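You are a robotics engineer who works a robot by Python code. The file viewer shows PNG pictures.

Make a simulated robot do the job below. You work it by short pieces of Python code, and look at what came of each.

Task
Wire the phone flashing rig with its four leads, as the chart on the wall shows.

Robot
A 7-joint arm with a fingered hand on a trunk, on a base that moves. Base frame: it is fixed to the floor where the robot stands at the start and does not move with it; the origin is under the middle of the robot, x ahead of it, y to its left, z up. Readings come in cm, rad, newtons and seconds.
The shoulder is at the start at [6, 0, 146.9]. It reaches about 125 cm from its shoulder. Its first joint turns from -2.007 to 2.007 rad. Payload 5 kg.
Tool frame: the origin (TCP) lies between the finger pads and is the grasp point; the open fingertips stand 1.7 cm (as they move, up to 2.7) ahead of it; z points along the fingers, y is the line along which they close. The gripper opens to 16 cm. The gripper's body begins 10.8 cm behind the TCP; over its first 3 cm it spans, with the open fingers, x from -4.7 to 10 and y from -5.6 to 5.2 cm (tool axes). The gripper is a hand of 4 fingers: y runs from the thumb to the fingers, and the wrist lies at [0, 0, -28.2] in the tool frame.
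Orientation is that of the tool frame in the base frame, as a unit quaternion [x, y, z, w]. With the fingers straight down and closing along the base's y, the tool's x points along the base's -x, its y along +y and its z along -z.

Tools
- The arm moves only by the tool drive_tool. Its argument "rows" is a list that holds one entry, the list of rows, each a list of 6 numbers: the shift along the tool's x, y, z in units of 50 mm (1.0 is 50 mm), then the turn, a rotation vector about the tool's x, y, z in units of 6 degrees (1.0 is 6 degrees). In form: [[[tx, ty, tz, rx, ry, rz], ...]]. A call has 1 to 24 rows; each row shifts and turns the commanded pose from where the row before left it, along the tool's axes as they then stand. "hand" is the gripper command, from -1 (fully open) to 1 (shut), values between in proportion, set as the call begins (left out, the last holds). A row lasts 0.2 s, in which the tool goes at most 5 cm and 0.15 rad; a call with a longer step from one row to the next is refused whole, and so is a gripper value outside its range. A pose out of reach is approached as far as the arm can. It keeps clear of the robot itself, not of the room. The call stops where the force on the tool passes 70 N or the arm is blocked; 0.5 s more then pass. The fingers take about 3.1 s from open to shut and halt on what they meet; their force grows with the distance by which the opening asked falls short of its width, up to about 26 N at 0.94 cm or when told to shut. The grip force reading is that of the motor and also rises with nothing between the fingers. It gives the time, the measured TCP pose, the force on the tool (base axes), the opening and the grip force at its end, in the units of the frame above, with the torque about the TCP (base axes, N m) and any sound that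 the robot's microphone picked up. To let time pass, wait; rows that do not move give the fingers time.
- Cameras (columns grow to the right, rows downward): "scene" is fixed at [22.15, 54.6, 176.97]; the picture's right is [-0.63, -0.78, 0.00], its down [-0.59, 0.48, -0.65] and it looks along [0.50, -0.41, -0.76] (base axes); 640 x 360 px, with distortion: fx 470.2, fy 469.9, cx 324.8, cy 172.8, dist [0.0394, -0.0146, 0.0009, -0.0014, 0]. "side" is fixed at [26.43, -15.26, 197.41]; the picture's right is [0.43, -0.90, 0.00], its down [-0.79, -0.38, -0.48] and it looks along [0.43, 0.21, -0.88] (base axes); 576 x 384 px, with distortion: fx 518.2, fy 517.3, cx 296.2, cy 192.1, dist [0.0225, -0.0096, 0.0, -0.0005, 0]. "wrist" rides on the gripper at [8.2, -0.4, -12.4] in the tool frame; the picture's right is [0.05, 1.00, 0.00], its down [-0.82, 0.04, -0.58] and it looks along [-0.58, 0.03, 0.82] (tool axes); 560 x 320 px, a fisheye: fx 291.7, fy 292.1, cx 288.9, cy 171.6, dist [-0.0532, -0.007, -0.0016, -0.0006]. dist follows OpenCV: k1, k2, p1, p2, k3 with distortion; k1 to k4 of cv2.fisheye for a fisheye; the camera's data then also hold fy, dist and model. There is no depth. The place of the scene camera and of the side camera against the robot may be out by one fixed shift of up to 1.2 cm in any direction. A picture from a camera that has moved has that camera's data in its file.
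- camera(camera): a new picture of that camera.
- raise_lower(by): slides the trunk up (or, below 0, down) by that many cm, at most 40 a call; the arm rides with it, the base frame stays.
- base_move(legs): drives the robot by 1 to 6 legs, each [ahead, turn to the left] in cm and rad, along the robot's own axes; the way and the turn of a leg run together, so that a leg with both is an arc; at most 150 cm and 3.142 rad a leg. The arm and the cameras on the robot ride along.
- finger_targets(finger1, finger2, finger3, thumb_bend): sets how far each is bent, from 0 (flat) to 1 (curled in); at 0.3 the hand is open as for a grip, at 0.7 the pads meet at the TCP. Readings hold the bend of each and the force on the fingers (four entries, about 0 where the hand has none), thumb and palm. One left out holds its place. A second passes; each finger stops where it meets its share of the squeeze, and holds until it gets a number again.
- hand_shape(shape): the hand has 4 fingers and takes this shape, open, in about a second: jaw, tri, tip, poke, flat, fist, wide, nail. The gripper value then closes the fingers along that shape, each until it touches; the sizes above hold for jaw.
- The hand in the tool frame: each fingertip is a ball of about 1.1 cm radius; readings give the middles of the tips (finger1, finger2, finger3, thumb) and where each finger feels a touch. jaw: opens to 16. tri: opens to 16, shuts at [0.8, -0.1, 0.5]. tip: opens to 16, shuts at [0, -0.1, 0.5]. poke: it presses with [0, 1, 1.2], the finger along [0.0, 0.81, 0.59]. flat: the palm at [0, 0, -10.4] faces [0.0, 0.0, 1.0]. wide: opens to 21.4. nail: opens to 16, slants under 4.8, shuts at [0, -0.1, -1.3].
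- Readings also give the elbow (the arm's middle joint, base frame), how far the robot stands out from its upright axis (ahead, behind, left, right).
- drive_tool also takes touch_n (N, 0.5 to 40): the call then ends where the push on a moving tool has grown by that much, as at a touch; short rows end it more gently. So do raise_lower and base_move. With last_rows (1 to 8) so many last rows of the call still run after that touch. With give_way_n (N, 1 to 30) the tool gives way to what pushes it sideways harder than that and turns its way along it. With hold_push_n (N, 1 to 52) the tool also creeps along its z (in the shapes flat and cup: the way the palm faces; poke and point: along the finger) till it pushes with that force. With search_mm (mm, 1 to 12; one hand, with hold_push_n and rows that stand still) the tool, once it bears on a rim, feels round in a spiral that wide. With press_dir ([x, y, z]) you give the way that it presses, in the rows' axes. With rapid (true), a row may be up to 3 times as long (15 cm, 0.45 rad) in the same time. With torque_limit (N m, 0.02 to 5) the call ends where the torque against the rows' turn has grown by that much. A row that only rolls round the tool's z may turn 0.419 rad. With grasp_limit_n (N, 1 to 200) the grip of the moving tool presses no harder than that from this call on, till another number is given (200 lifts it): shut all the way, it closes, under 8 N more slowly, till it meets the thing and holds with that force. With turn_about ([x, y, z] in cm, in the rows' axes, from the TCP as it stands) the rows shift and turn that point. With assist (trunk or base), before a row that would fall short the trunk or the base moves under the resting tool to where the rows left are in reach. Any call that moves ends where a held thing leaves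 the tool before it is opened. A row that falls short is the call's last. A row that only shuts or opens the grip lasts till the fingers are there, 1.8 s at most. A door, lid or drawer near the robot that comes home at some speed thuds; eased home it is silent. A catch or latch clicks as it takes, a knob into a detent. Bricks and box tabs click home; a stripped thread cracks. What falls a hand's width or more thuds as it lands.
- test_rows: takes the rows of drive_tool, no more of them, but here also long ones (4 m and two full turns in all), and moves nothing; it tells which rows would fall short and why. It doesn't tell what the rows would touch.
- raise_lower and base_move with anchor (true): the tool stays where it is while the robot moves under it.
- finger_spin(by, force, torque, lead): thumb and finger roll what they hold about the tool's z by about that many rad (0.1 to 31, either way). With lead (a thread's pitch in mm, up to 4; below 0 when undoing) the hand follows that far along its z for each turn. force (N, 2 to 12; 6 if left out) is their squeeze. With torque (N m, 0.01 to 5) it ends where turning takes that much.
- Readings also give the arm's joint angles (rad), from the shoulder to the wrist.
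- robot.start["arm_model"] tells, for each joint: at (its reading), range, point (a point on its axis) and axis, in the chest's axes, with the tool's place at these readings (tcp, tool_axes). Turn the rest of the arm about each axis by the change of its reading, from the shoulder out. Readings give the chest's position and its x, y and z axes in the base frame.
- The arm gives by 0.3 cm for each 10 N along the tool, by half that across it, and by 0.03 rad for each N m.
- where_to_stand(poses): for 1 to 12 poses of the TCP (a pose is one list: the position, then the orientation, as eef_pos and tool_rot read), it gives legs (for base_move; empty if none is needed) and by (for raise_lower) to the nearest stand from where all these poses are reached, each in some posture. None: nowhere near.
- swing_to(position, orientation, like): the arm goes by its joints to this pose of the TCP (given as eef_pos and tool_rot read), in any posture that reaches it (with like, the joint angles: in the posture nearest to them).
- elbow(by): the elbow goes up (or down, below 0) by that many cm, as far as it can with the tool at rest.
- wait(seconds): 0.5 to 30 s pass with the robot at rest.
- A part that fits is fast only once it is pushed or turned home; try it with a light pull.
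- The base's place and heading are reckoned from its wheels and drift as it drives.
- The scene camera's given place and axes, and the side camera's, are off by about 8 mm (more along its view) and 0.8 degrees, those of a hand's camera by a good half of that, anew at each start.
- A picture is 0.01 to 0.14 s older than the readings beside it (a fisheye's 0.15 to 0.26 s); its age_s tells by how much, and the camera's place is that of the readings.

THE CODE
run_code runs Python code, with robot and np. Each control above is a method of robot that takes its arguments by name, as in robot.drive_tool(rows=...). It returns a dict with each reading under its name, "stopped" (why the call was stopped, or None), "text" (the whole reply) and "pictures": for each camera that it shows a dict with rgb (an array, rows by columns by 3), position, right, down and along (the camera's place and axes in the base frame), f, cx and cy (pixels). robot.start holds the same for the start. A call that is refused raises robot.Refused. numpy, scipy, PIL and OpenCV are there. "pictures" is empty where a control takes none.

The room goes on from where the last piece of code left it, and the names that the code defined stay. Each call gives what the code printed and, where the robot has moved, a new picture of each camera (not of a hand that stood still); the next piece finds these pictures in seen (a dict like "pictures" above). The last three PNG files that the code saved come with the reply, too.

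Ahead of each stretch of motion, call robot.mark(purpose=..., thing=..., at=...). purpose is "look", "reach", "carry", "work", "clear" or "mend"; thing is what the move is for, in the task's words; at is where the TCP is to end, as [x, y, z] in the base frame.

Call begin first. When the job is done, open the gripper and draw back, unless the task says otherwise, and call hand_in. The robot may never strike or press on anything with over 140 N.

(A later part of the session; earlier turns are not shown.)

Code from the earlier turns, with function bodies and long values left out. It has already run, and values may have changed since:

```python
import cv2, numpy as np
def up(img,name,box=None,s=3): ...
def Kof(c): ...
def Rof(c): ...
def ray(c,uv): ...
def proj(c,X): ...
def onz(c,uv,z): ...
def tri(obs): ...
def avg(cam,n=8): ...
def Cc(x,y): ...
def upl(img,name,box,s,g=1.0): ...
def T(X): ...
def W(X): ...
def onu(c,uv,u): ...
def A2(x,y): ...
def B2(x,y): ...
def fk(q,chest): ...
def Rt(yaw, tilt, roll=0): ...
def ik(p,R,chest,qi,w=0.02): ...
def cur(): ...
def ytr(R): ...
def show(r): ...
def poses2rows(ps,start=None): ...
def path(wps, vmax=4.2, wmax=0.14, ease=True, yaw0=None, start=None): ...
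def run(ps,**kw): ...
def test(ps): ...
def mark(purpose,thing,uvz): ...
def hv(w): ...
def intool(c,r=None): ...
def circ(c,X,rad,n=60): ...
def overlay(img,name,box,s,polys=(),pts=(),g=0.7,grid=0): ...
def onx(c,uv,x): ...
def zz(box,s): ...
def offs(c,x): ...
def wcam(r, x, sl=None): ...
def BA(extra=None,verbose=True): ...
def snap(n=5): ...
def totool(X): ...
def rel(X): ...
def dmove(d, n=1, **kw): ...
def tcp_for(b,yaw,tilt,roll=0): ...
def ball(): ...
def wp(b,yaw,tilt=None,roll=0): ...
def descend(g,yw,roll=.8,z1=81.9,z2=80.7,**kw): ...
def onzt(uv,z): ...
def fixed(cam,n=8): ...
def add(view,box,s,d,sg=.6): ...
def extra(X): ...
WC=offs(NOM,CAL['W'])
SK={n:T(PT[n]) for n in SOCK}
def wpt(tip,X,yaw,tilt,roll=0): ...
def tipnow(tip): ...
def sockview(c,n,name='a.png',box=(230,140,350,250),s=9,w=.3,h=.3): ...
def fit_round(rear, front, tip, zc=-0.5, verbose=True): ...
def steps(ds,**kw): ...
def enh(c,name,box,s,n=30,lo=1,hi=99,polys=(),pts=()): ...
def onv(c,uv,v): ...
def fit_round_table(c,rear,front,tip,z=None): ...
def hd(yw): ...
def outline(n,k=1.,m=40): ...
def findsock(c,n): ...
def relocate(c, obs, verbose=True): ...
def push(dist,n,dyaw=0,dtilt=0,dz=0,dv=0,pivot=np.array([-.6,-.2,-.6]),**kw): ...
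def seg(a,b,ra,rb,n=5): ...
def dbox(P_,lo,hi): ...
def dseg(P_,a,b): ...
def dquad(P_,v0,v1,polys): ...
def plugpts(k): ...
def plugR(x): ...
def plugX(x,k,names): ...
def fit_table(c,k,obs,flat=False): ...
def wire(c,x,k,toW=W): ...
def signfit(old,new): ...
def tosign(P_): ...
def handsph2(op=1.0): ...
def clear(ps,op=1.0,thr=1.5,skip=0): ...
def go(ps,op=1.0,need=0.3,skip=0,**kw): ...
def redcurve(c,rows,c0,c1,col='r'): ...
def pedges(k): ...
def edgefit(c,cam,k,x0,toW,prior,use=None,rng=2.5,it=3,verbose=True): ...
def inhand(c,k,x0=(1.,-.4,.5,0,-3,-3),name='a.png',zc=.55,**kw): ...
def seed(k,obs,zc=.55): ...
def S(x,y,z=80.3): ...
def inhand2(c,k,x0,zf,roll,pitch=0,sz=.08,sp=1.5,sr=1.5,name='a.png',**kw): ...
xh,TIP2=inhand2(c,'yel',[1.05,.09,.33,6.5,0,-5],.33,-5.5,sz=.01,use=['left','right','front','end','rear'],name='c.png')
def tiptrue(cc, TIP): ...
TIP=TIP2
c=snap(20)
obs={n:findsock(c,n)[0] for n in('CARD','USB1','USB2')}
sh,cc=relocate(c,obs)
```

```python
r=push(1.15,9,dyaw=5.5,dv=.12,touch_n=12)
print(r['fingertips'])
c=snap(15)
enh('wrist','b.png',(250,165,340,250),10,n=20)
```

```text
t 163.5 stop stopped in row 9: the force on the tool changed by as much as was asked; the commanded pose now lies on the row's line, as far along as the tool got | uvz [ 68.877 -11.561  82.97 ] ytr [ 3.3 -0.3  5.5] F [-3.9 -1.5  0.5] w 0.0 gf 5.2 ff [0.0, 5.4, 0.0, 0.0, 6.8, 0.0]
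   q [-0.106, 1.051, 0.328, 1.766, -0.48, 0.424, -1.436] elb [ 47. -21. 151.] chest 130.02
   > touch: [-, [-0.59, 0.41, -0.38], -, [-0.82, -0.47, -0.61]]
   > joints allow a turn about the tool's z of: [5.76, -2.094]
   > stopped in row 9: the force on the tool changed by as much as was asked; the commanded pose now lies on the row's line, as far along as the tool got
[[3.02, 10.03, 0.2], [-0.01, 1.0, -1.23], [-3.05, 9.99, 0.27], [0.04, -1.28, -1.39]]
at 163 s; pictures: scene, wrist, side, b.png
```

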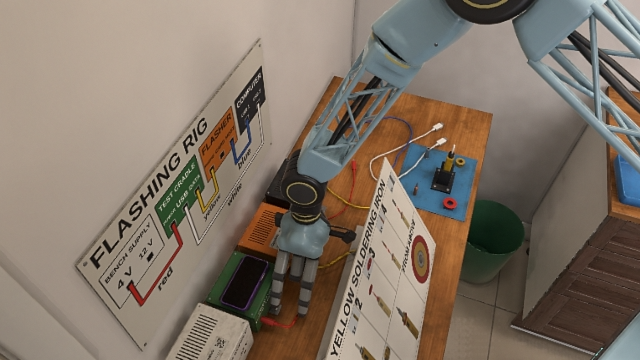

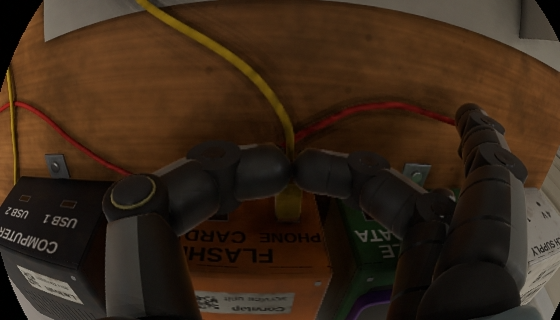

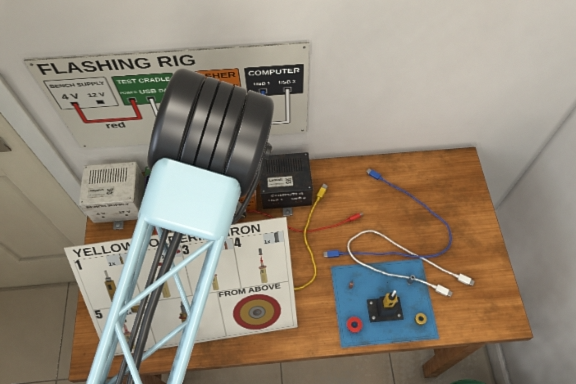

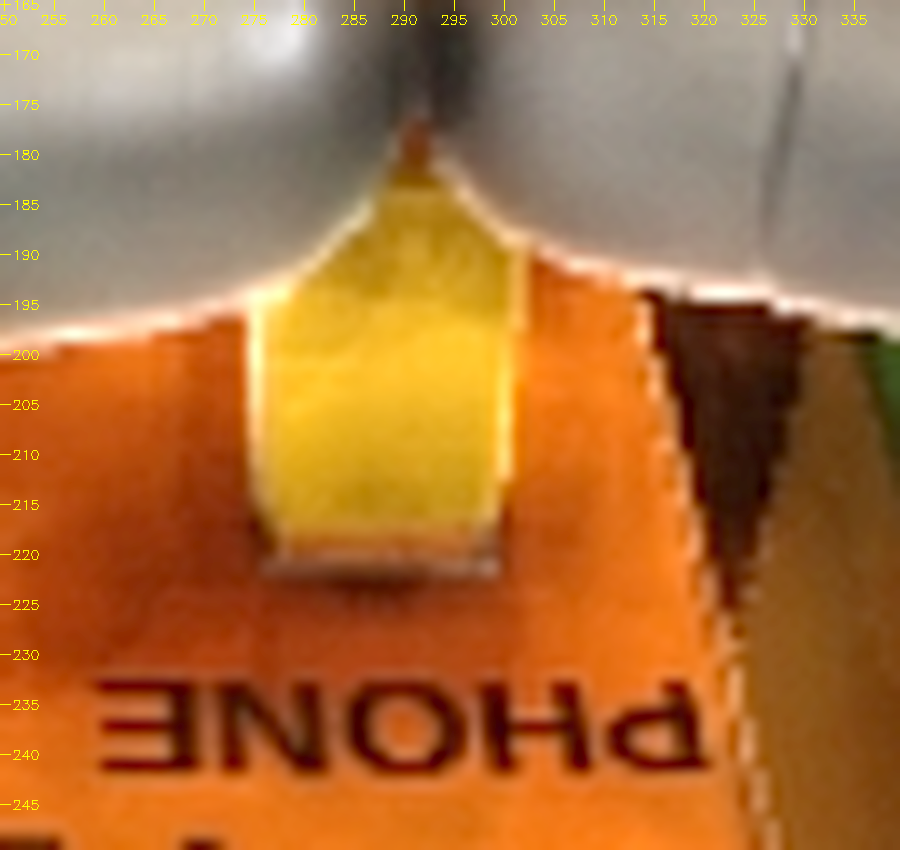

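```python
r=steps([[0,.1,0],[.05,.1,0],[.1,.04,0]]+[[.12,0,0]]*7,touch_n=15)
print(r['fingertips'])
c=snap(15)
enh('wrist','b.png',(250,165,340,250),10,n=20)
```

```text
t 165.6 stop None | uvz [ 69.232 -11.411  83.06 ] ytr [ 3.7 -0.1  5.7] F [-16.8  -1.8  -0.5] w 0.0 gf 4.8 ff [0.1, 6.1, 4.2, 0.0, 13.0, 0.0]
   q [-0.108, 1.058, 0.333, 1.752, -0.482, 0.435, -1.442] elb [ 47. -21. 151.] chest 130.02
   > touch: [-, [-0.5, 0.35, -0.52], [-4.17, 8.66, -3.27], [-0.79, -0.6, -0.71]]
   > joints allow a turn about the tool's z of: [5.76, -2.094]
   > heard: snap
[[3.02, 10.03, 0.2], [-0.01, 1.0, -1.23], [-3.05, 9.99, 0.27], [0.04, -1.28, -1.39]]
at 166 s; pictures: scene, wrist, side, b.png
```

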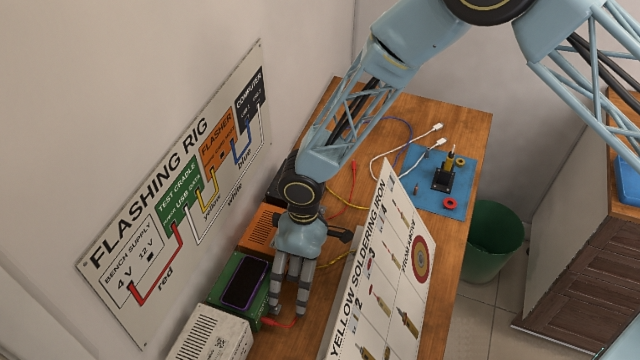

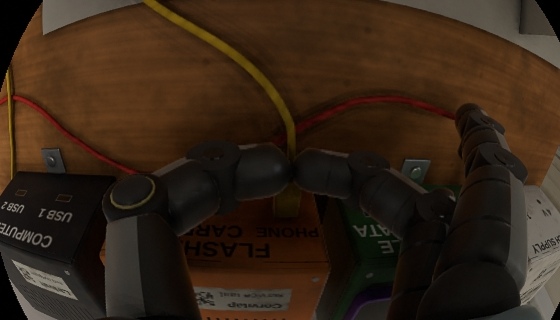

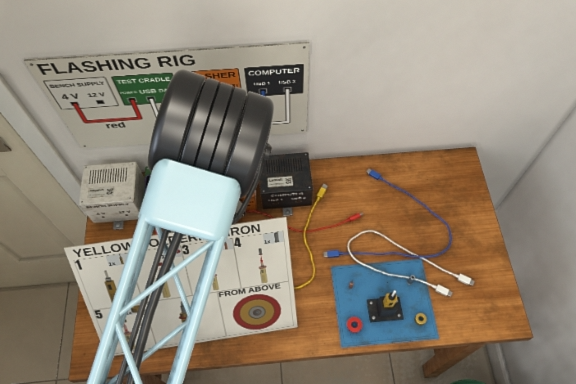

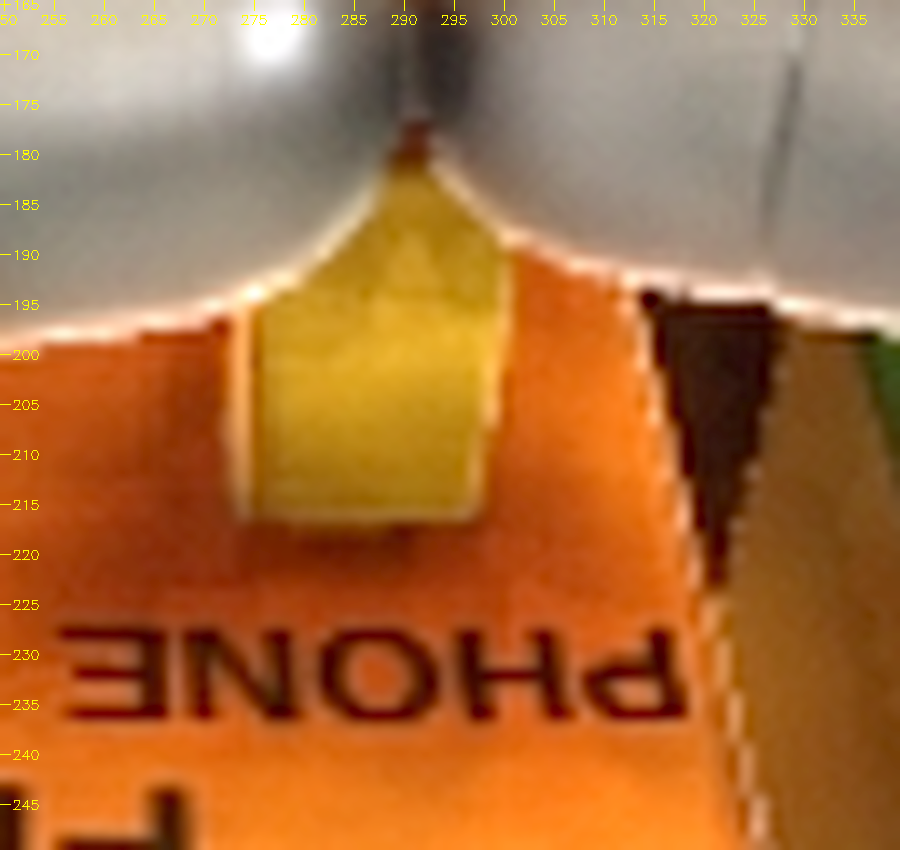

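```python
r=steps([[-.3,-.05,0],[-.3,-.05,0],[-.2,-.02,0],[-.15,0,0],[-.15,0,0],[0,0,0],[0,0,0]])
c=snap(15)
enh('wrist','b.png',(250,165,340,250),10,n=20)
```

```text
t 167.5 stop None | uvz [ 68.975 -11.375  82.95 ] ytr [3.  0.  5.6] F [ 1.7  0.6 -1.9] w 0.0 gf 2.8 ff [0.0, 2.5, 0.1, 0.0, 3.2, 0.0]
   q [-0.108, 1.051, 0.328, 1.768, -0.48, 0.421, -1.431] elb [ 47. -20. 151.] chest 129.96
   > mean force: [0.8, 0.78, -1.95]
   > touch: [-, [-0.48, 0.16, -0.35], -, [-0.74, -0.31, -0.31]]
   > joints allow a turn about the tool's z of: [5.76, -2.094]
at 168 s; pictures: scene, wrist, side, b.png
```

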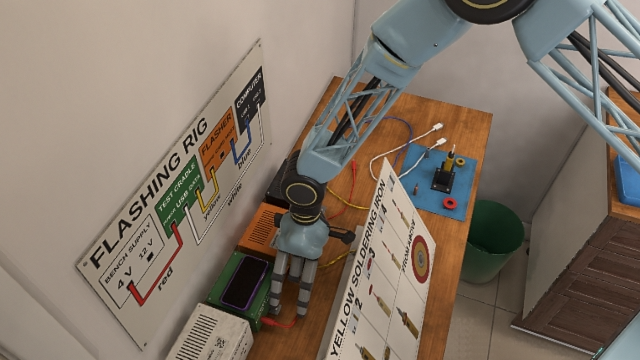

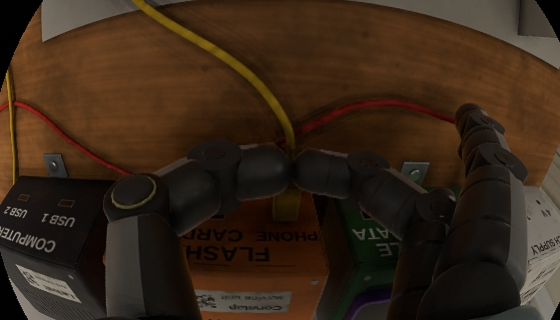

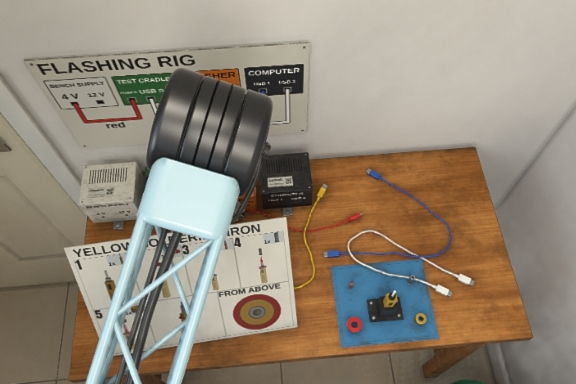

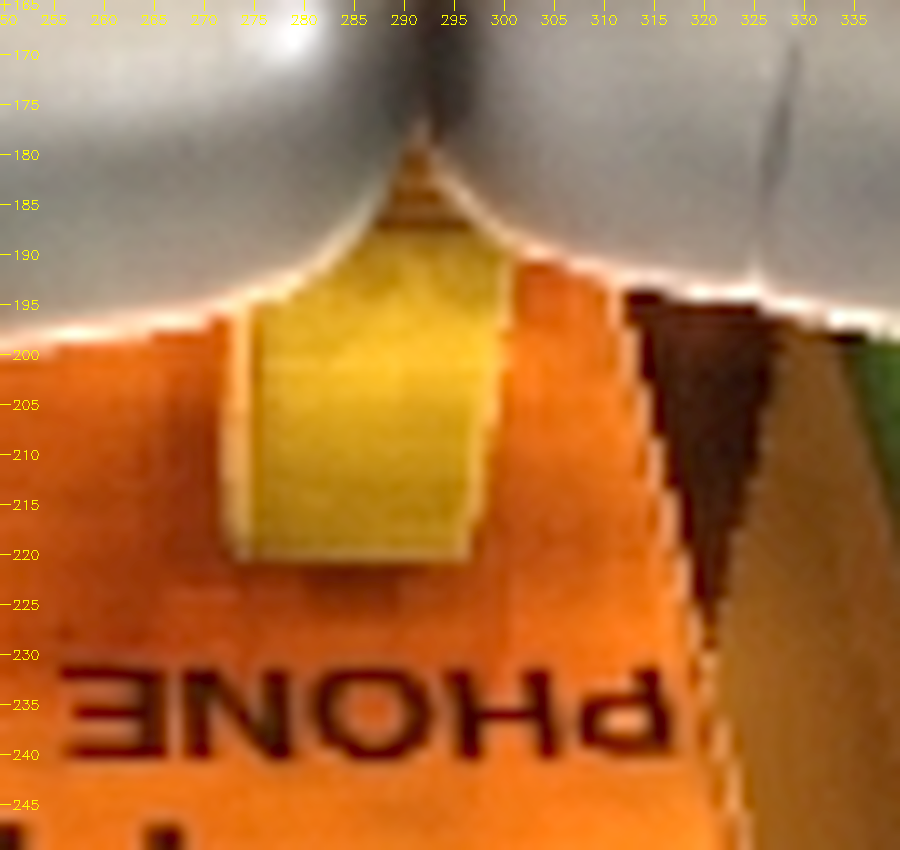

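```python
sd=fixed('side',12);z4=zz((280,160),5)
YC=T(onz(sd,[z4(*p) for p in[(200,187),(180,222),(155,275),(138,325),(128,365),(135,415)]],80.5));print(YC.round(1).tolist(),T(onz(sd,z4(225,122),80.8)).round(1))
mark('clear','yellow lead, first plug',[68.6,-12,85.5])
r=show(robot.drive_tool(rows=[[[0]*6]],hand=hv(2.0)))
b=ball()
mark('reach','yellow lead, cord behind the second plug',wp((68,-34.3,81.2),1))
ps=path([wp((b[0]-.35,b[1],85.8),3,roll=5.5),wp((68.6,-16,87),3,roll=4),wp((68.4,-28,86.5),2,roll=2),wp((68,-34.0,84.3),1,roll=1)],vmax=3.4)
r=go(ps,op=1.0,need=.1,skip=1)
c=snap(12);overlay(c['rgb'],'b.png',(0,0,560,320),2,g=.6,grid=40);overlay(c['rgb'],'a.png',(200,80,360,250),6,g=.5,grid=10)
```

```text
[[75.4, -38.1, 80.5], [73.4, -36.9, 80.5], [70.6, -35.3, 80.5], [67.9, -34.3, 80.5], [65.7, -33.6, 80.5], [63.1, -33.7, 80.5]] [ 78.9 -39.7  80.8]
t 169.3 stop None | uvz [ 68.971 -11.361  82.93 ] ytr [3.2 0.1 5.6] F [-0.1 -0.2  0.2] w 1.98 gf 0.0 ff [0.1, 0.0, 0.0, 0.0, 0.0, 0.0]
   q [-0.11, 1.051, 0.328, 1.77, -0.48, 0.419, -1.431] elb [ 47. -20. 151.] chest 129.96
   > mean force: [-0.12, 0.22, -0.33]
   > joints allow a turn about the tool's z of: [5.76, -2.094]
clearances {('f3', 'green box'): (0.9, 1), ('f3', 'orange box'): (1.0, 6), ('f3', 'black box'): (1.2, 8)}
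t 171.5 stop None | uvz [ 67.896 -33.984  83.2  ] ytr [ 1.2 -0.4  1. ] F [ 0.1 -0.6 -0.8] w 1.99 gf 0.1 ff [0.0, 0.0, 0.0, 0.0, 0.0, 0.0]
   q [0.155, 1.096, 0.316, 1.611, -0.539, 0.538, -1.651] elb [ 42. -31. 149.] chest 129.96
   > joints allow a turn about the tool's z of: [5.934, -1.745]
at 172 s; pictures: scene, wrist, side, b.png, a.png
```

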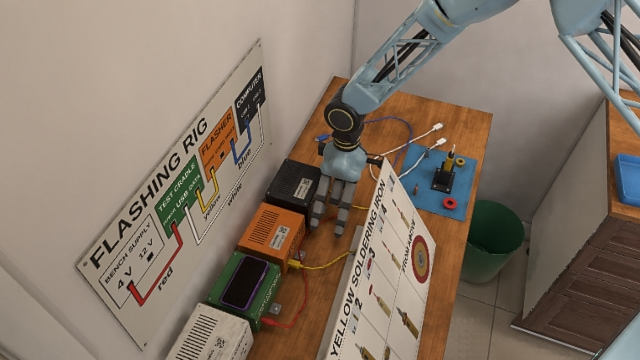

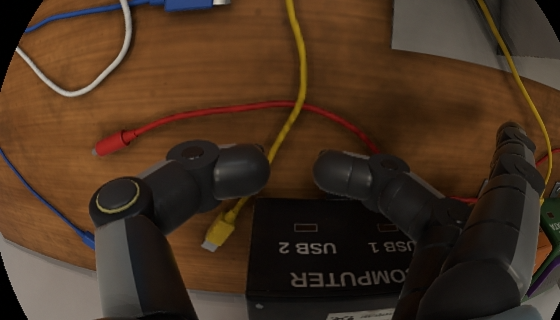

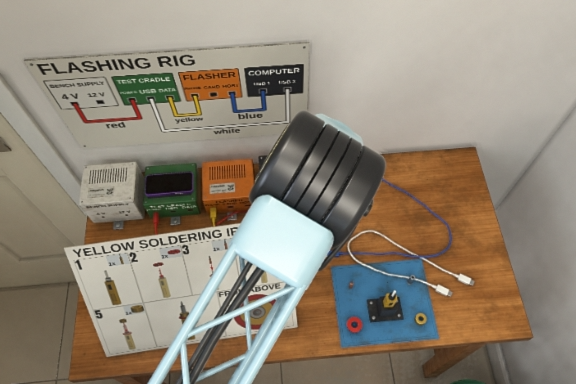

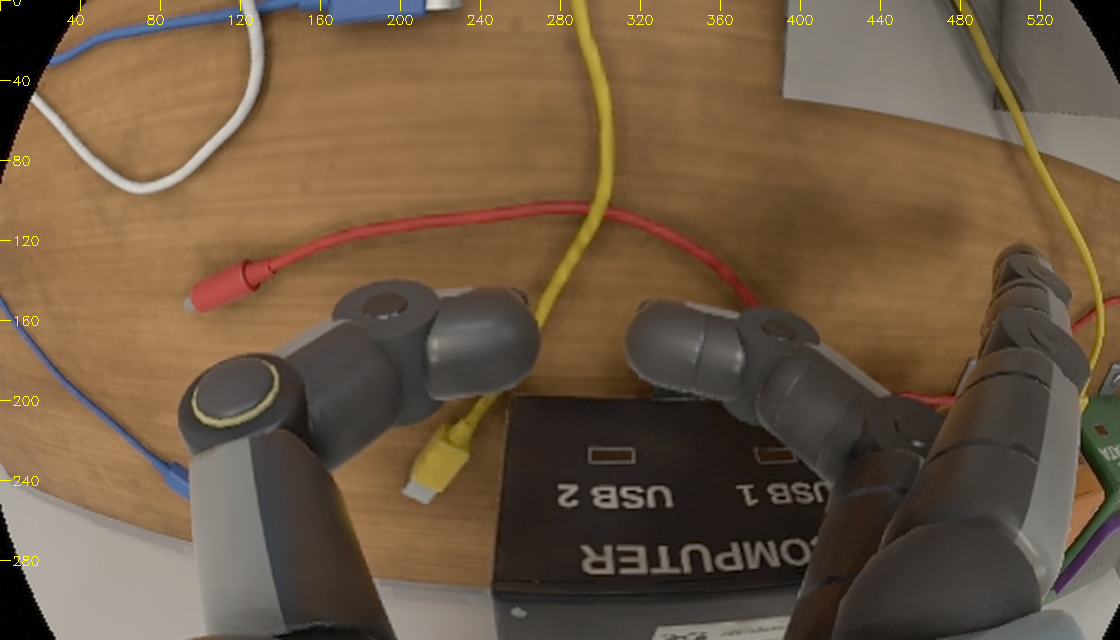

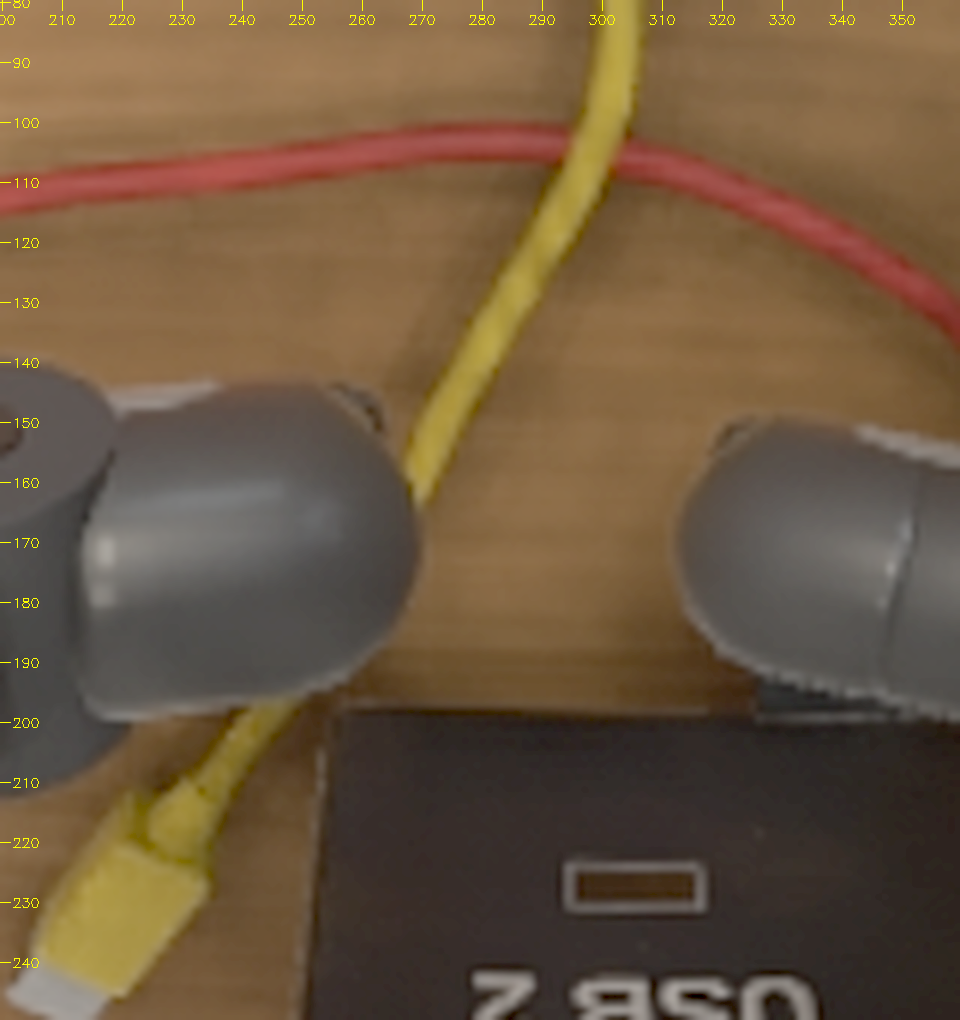

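```python
za=zz((200,80),6)
for z in(80.25,80.6): print(z,T(onz(c,[za(*p) for p in[(618,30),(600,150),(555,225),(510,300),(470,375),(428,460),(270,710),(205,795)]],z)).round(2)[:,:2].tolist())
print('R',T(onz(c,[za(*p) for p in[(350,160),(500,140),(640,162),(800,220),(930,300)]],80.2)).round(2)[:,:2].tolist())
xy1=fit_table(c,'yel',{'rl':za(210,885),'rr':za(112,843),'fl':za(125,1000),'fr':za(35,962)},flat=True)
A_=T(onz(c,za(555,225),80.58));B_=T(onz(c,za(470,375),80.45));g=A_+(B_-A_)*(67.85-A_[0])/(B_[0]-A_[0]);print(g)
yw=-2
a=wp((g[0],g[1],82.2),yw,roll=1)
ps=path([a],vmax=1.0)+path([wp((g[0],g[1],80.9),yw,roll=1)],vmax=.3,ease=False,start=(W(a[:3]),Rt(*a[3:])))
r=go(ps,op=.8,need=.2,touch_n=3,hand=hv(1.5));print(ball())
c=snap(12);overlay(c['rgb'],'a.png',(220,100,360,240),7,g=.5,grid=10)
```

```text
80.25 [[64.91, -33.43], [66.17, -33.49], [67.01, -33.87], [67.87, -34.27], [68.77, -34.63], [69.83, -35.03], [73.44, -36.8], [74.9, -37.67]]
80.6 [[64.8, -33.46], [66.03, -33.52], [66.85, -33.89], [67.7, -34.28], [68.58, -34.63], [69.62, -35.02], [73.15, -36.76], [74.58, -37.61]]
R [[66.44, -35.93], [66.15, -34.47], [66.29, -33.09], [66.78, -31.41], [67.56, -29.91]]
rear [ 75.301 -38.134  80.566] yaw,pitch,roll [-28.8   0.   -0. ] rms 0.19
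[ 67.85  -34.297  80.508]
clearances {('f3', 'orange box'): (0.7, 3), ('f3', 'black box'): (0.8, 7)}
t 174.3 stop stopped in row 9: the force on the tool changed by as much as was asked; the commanded pose now lies on the row's line, as far along as the tool got | uvz [ 68.005 -34.212  79.9  ] ytr [-2.   0.1  0.9] F [-0.8  0.2  2.9] w 1.52 gf 0.0 ff [0.0, 0.1, 0.0, 0.0, 2.5, 0.1]
   q [0.136, 1.145, 0.284, 1.587, -0.538, 0.492, -1.602] elb [ 43. -31. 147.] chest 129.96
   > touch: [-, -, -, [0.01, -2.03, -0.25]]
   > joints allow a turn about the tool's z of: [5.76, -1.745]
   > stopped in row 9: the force on the tool changed by as much as was asked; the commanded pose now lies on the row's line, as far along as the tool got
[ 67.998 -34.332  81.198]
at 174 s; pictures: scene, wrist, side, a.png
```

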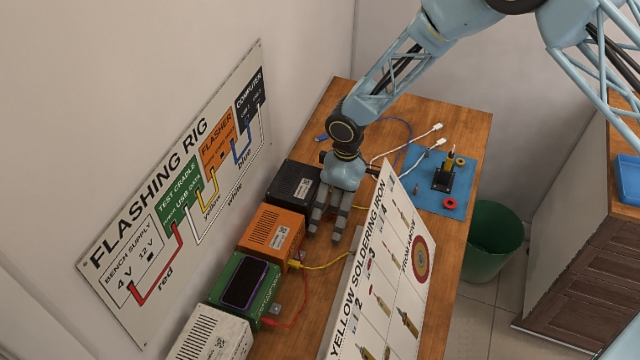

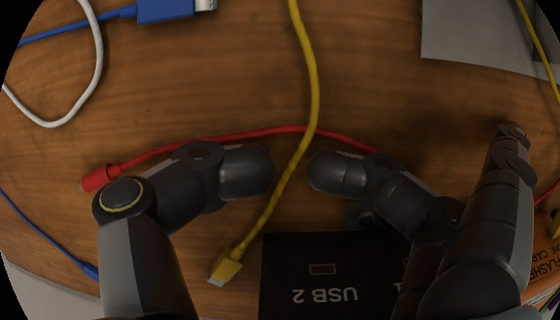

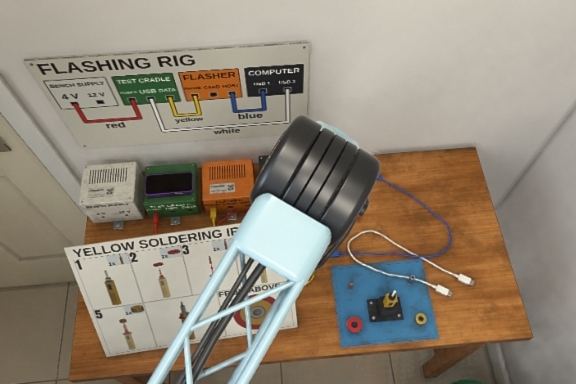

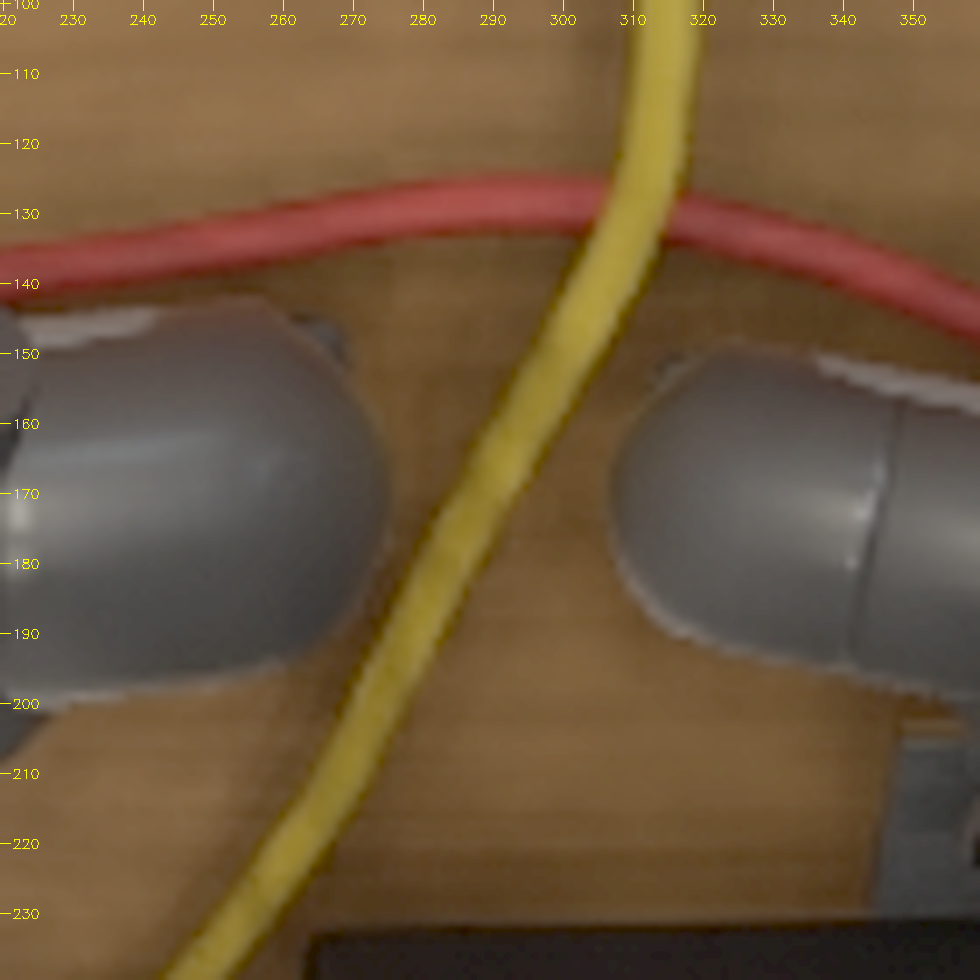

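```python
r=show(robot.drive_tool(rows=[[[0]*6]*5],hand=1,grasp_limit_n=7));print(r['fingertips'])
if min(r['finger forces'][1],r['finger forces'][4])>.8:
    mark('carry','yellow lead, second plug out of the corner',wp((72.7,-46,83),-92))
    r=steps([[0,0,.6],[-.05,-.2,.8],[-.05,-.4,.9]])
c=snap(12);overlay(c['rgb'],'a.png',(220,100,360,240),7,g=.5,grid=10);overlay(c['rgb'],'b.png',(0,0,560,320),2,g=.6,grid=40)
```

```text
t 176.5 stop None | uvz [ 67.975 -33.869  80.01 ] ytr [-2.1  0.5  1.8] F [-1.5  2.4  5.1] w 0.0 gf 6.8 ff [3.4, 0.0, 2.2, 0.0, 0.0, 0.1]
   q [0.152, 1.145, 0.302, 1.588, -0.529, 0.496, -1.614] elb [ 42. -32. 147.] chest 130.04
   > mean force: [-0.39, 0.3, 2.85]
   > touch: [[3.03, 11.34, 0.37], -, [-2.97, 11.05, 0.37], -]
   > joints allow a turn about the tool's z of: [5.76, -1.745]
[[2.95, 11.33, -0.48], [0.03, 0.78, -1.12], [-3.02, 11.07, -0.48], [0.01, -1.29, -1.25]]
at 177 s; pictures: scene, wrist, side, a.png, b.png
```

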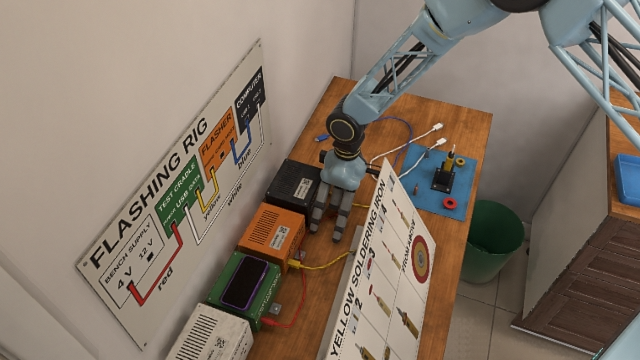

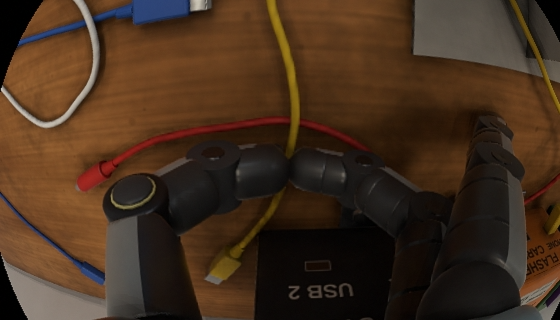

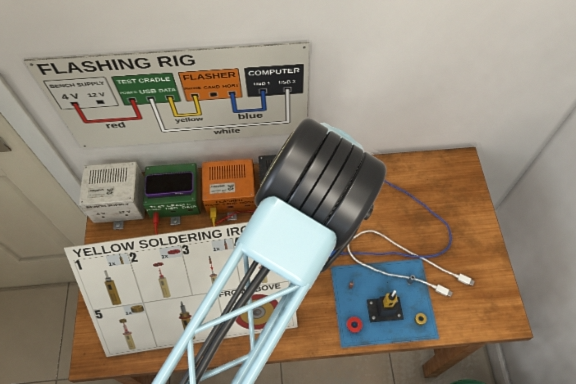

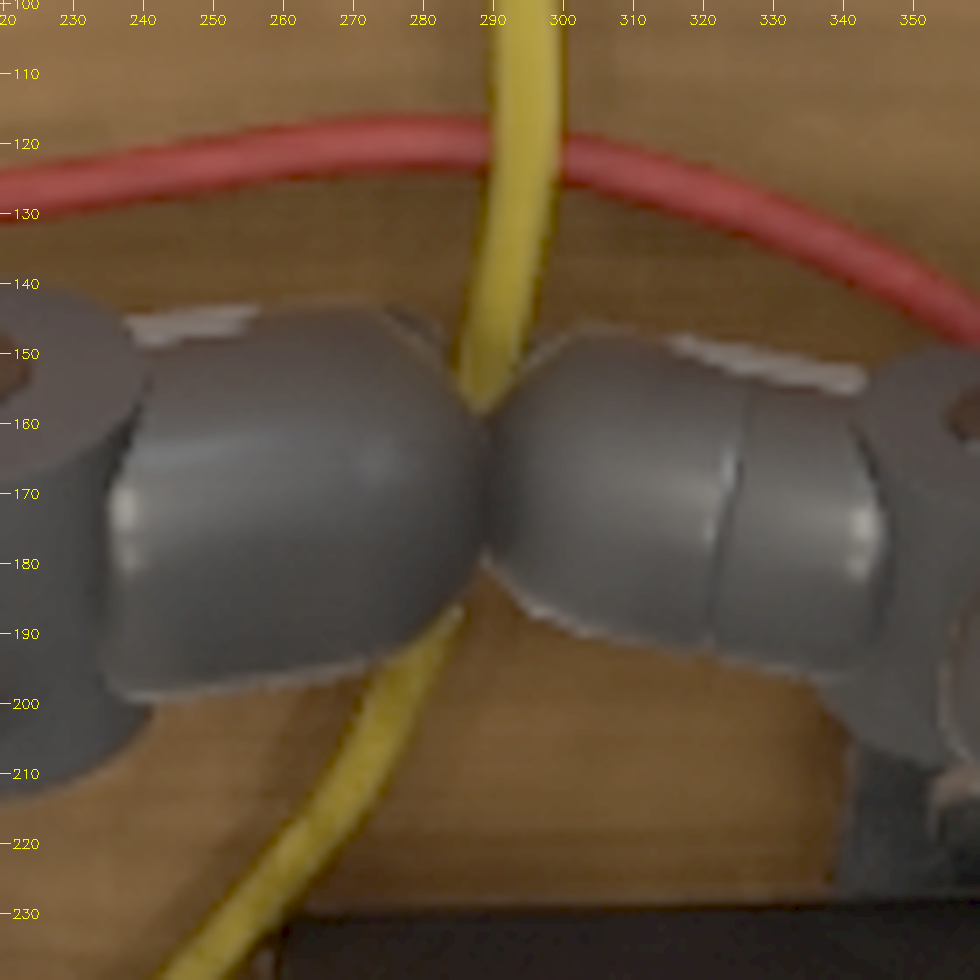

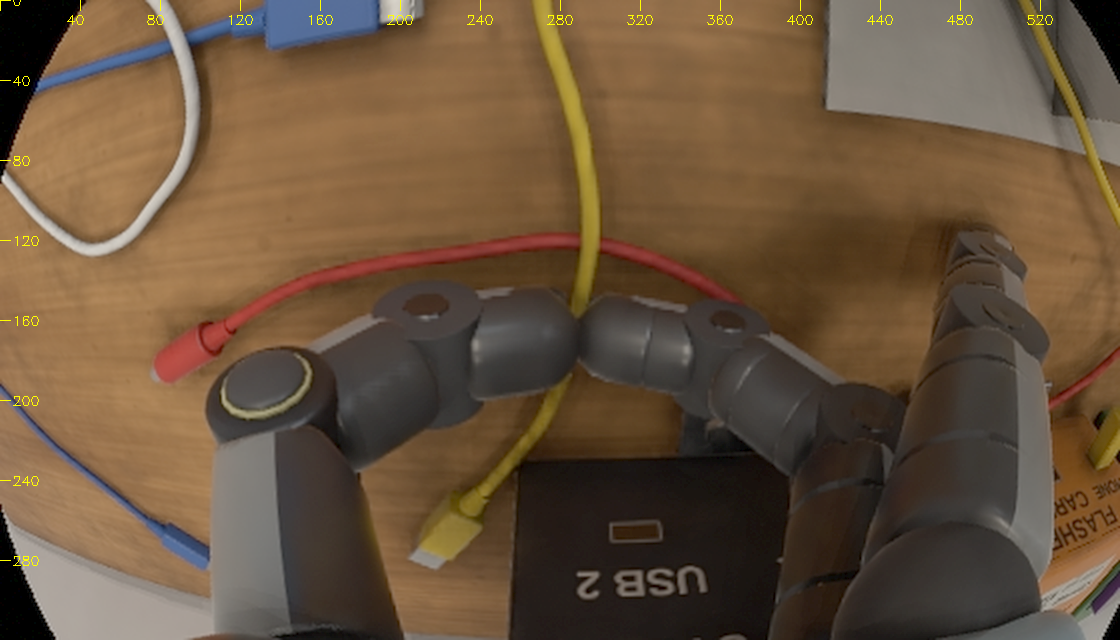

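```python
mark('reach','yellow lead, second plug',wp((72.6,-42,81.2),45,roll=2))
r=show(robot.drive_tool(rows=[[[0]*6]],hand=hv(.5)));print(r['fingertips'],ball())
ps=path([wp((68.6,-36.2,81.17),4,roll=2),wp((70.0,-38.8,81.17),16,roll=2),wp((71.5,-41.4,81.17),34,roll=2)],vmax=.9,wmax=.07)
print(len(ps));clear(ps,.3)
```

```text
t 178.4 stop None | uvz [ 67.989 -33.865  80.01 ] ytr [-2.1  0.4  2. ] F [-0.1  0.3  0.4] w 0.56 gf 0.0 ff [0.0, 0.0, 0.0, 0.1, 0.0, 0.0]
   q [0.154, 1.145, 0.305, 1.588, -0.529, 0.496, -1.616] elb [ 42. -32. 147.] chest 130.03
   > mean force: [-0.12, 0.24, 1.61]
   > joints allow a turn about the tool's z of: [5.76, -1.745]
[[3.06, 12.09, -1.11], [-0.02, 1.32, -1.12], [-3.02, 12.51, -1.53], [-0.02, -1.43, -1.48]] [ 67.975 -34.011  81.306]
12
clearances {('f3', 'orange box'): (0.6, 0), ('f3', 'black box'): (0.6, 5)}
at 178 s; pictures: scene, wrist, side
```

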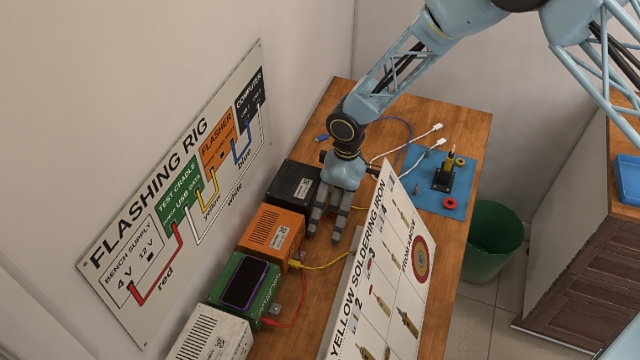

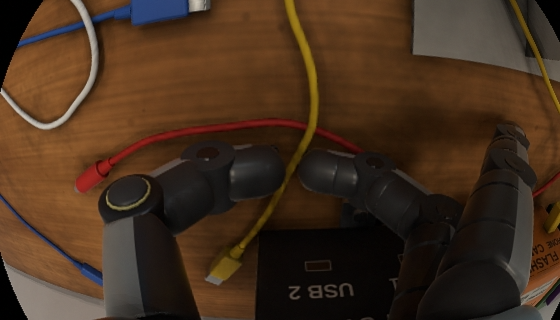

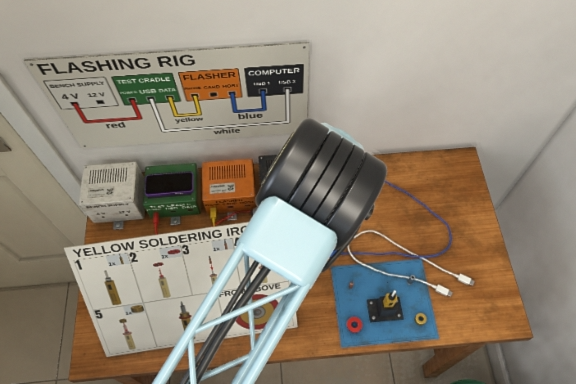

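```python
ps=path([wp((68.6,-36.2,81.2),4,roll=2),wp((70.0,-38.8,81.2),16,roll=2),wp((71.5,-41.4,81.2),34,roll=2)],vmax=.9,wmax=.07)
r=go(ps,op=.3,hold_push_n=2);print(ball(),r['fingertips'])
c=snap(12);overlay(c['rgb'],'a.png',(200,110,360,270),6,g=.5,grid=10);overlay(c['rgb'],'b.png',(0,0,560,320),2,g=.6,grid=40)
```

```text
clearances {('f3', 'orange box'): (0.6, 0), ('f3', 'black box'): (0.6, 5)}
t 181.3 stop None | uvz [ 71.53  -41.315  79.86 ] ytr [33.9 -0.5  1.1] F [-0.2  0.6  2.8] w 0.56 gf 0.0 ff [0.1, 0.1, 0.0, 0.0, 2.9, 0.0]
   q [0.271, 1.262, 0.457, 1.358, -0.707, 0.709, -2.234] elb [ 40. -37. 142.] chest 130.03
   > touch: [-, -, -, [-0.05, -1.46, -0.21]]
   > joints allow a turn about the tool's z of: [6.283, -0.873]
[ 71.61  -41.413  81.158] [[3.03, 12.54, -1.56], [-0.02, 1.32, -1.12], [-3.02, 12.51, -1.53], [-0.02, -1.43, -1.48]]
at 181 s; pictures: scene, wrist, side, a.png, b.png
```

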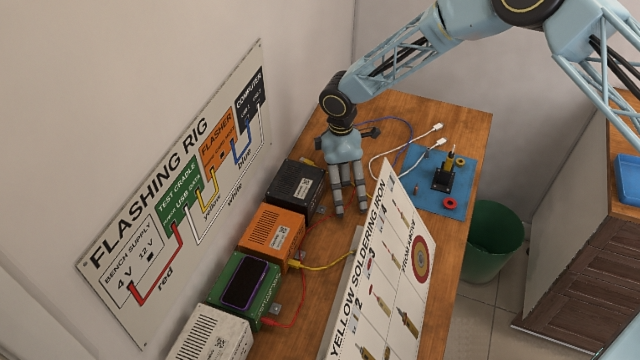

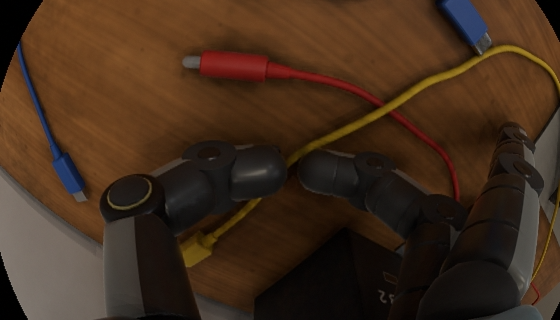

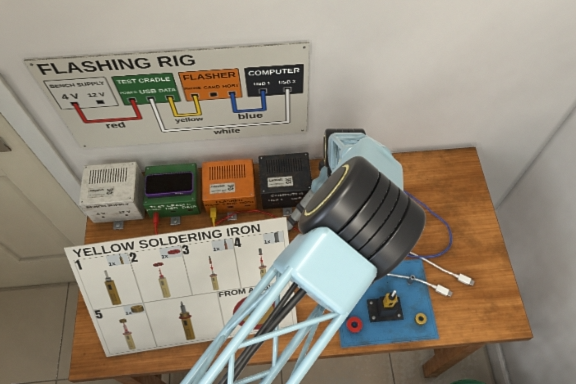

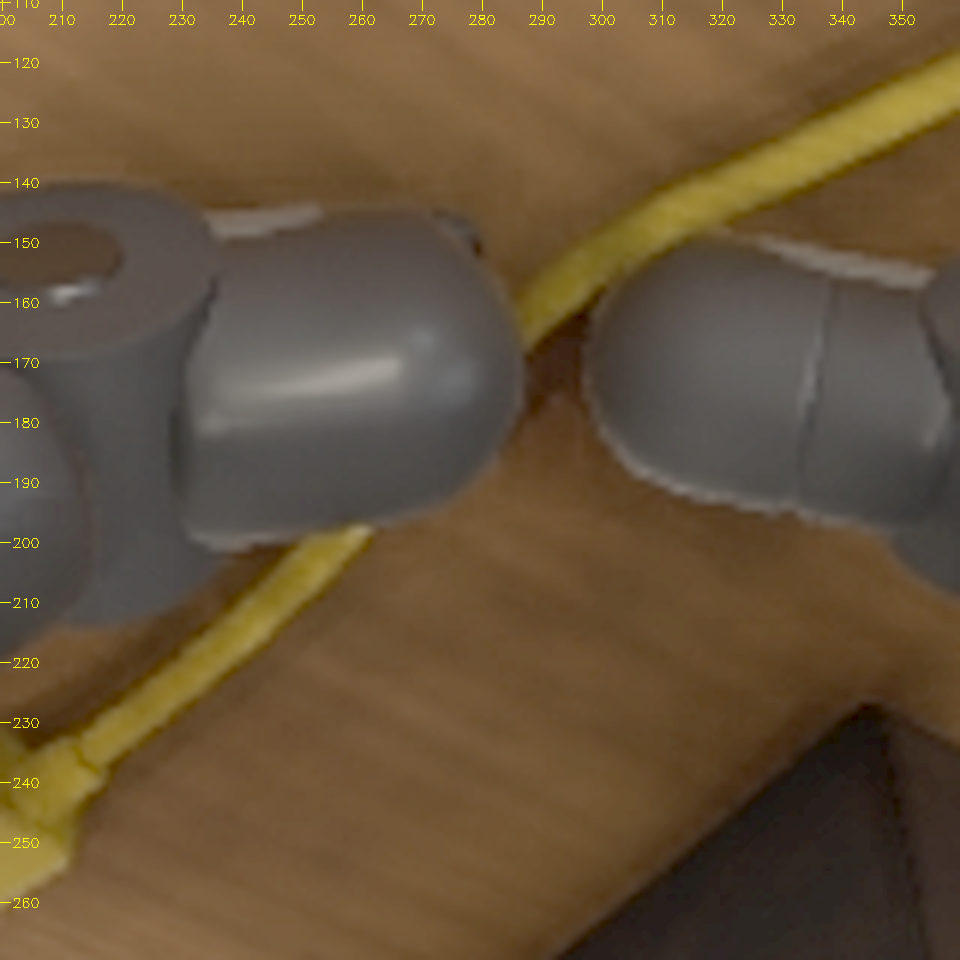

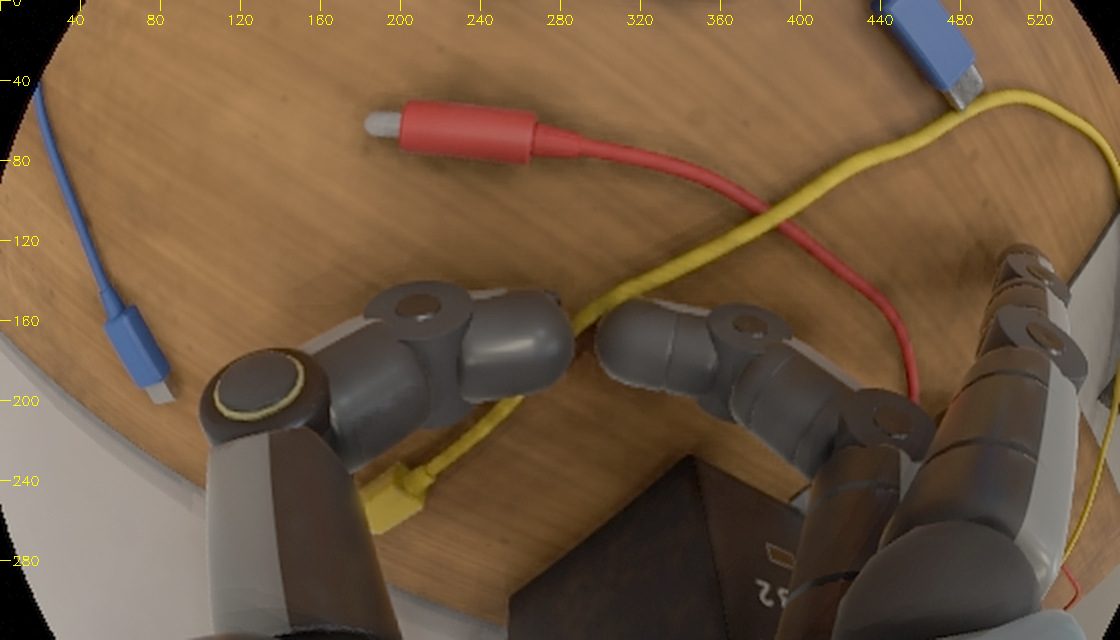

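```python
z3=zz((0,0),2)
print('red2 rear,tip',T(onz(c,z3(533,137),80.8)).round(1),T(onz(c,z3(366,124),80.6)).round(1),'y1 rear',T(onz(c,z3(408,492),80.8)).round(1),'blue1 rear,tip',T(onz(c,z3(122,315),80.8)).round(1),T(onz(c,z3(163,402),80.6)).round(1),'blue2 tip',T(onz(c,z3(970,100),80.6)).round(1))
print('Y tail',T(onz(c,[z3(*p) for p in[(700,255),(775,212),(870,160),(1020,97),(1110,175)]],80.3)).round(1)[:,:2].tolist())
mark('carry','yellow lead, second plug to free table',wp((67.5,-50,82.5),8))
r=show(robot.drive_tool(rows=[[[0]*6]*2],hand=1,grasp_limit_n=3))
r=steps([[0,0,.5],[0,-.1,.8],[0,-.3,1.0],[0,-.4,1.0]])
c=snap(12);overlay(c['rgb'],'a.png',(200,110,360,270),6,g=.5,grid=10);overlay(c['rgb'],'b.png',(0,0,560,320),2,g=.6,grid=40)
```

```text
red2 rear,tip [ 68.2 -45.1  80.8] [ 70.  -48.4  80.6] y1 rear [ 79.9 -42.1  80.8] blue1 rear,tip [ 79.6 -53.6  80.8] [ 82.6 -51.4  80.6] blue2 tip [ 60.1 -37.5  80.6]
Y tail [[68.3, -40.1], [66.2, -39.4], [63.5, -38.4], [58.3, -36.0], [55.8, -30.4]]
t 182.4 stop None | uvz [ 71.463 -41.369  79.92 ] ytr [33.9 -0.5  1.1] F [0.2 1.5 4.9] w 0.0 gf 3.3 ff [0.0, 3.3, 0.0, 0.0, 1.7, 0.0]
   q [0.272, 1.26, 0.459, 1.356, -0.707, 0.71, -2.234] elb [ 40. -37. 142.] chest 130.03
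   > mean force: [-0.37, 0.16, 4.46]
   > touch: [-, [-0.09, 0.65, -0.12], -, [-0.02, -1.06, -0.08]]
   > joints allow a turn about the tool's z of: [6.283, -0.873]
t 183.7 stop None | uvz [ 71.334 -42.117  83.03 ] ytr [33.8 -0.5  1.1] F [-0.5  0.3  0.3] w 0.0 gf 2.8 ff [0.0, 0.1, 0.0, 0.0, 0.1, 0.0]
   q [0.29, 1.218, 0.475, 1.374, -0.693, 0.742, -2.25] elb [ 39. -37. 144.] chest 130.03
   > joints allow a turn about the tool's z of: [6.283, -0.873]
at 184 s; pictures: scene, wrist, side, a.png, b.png
```

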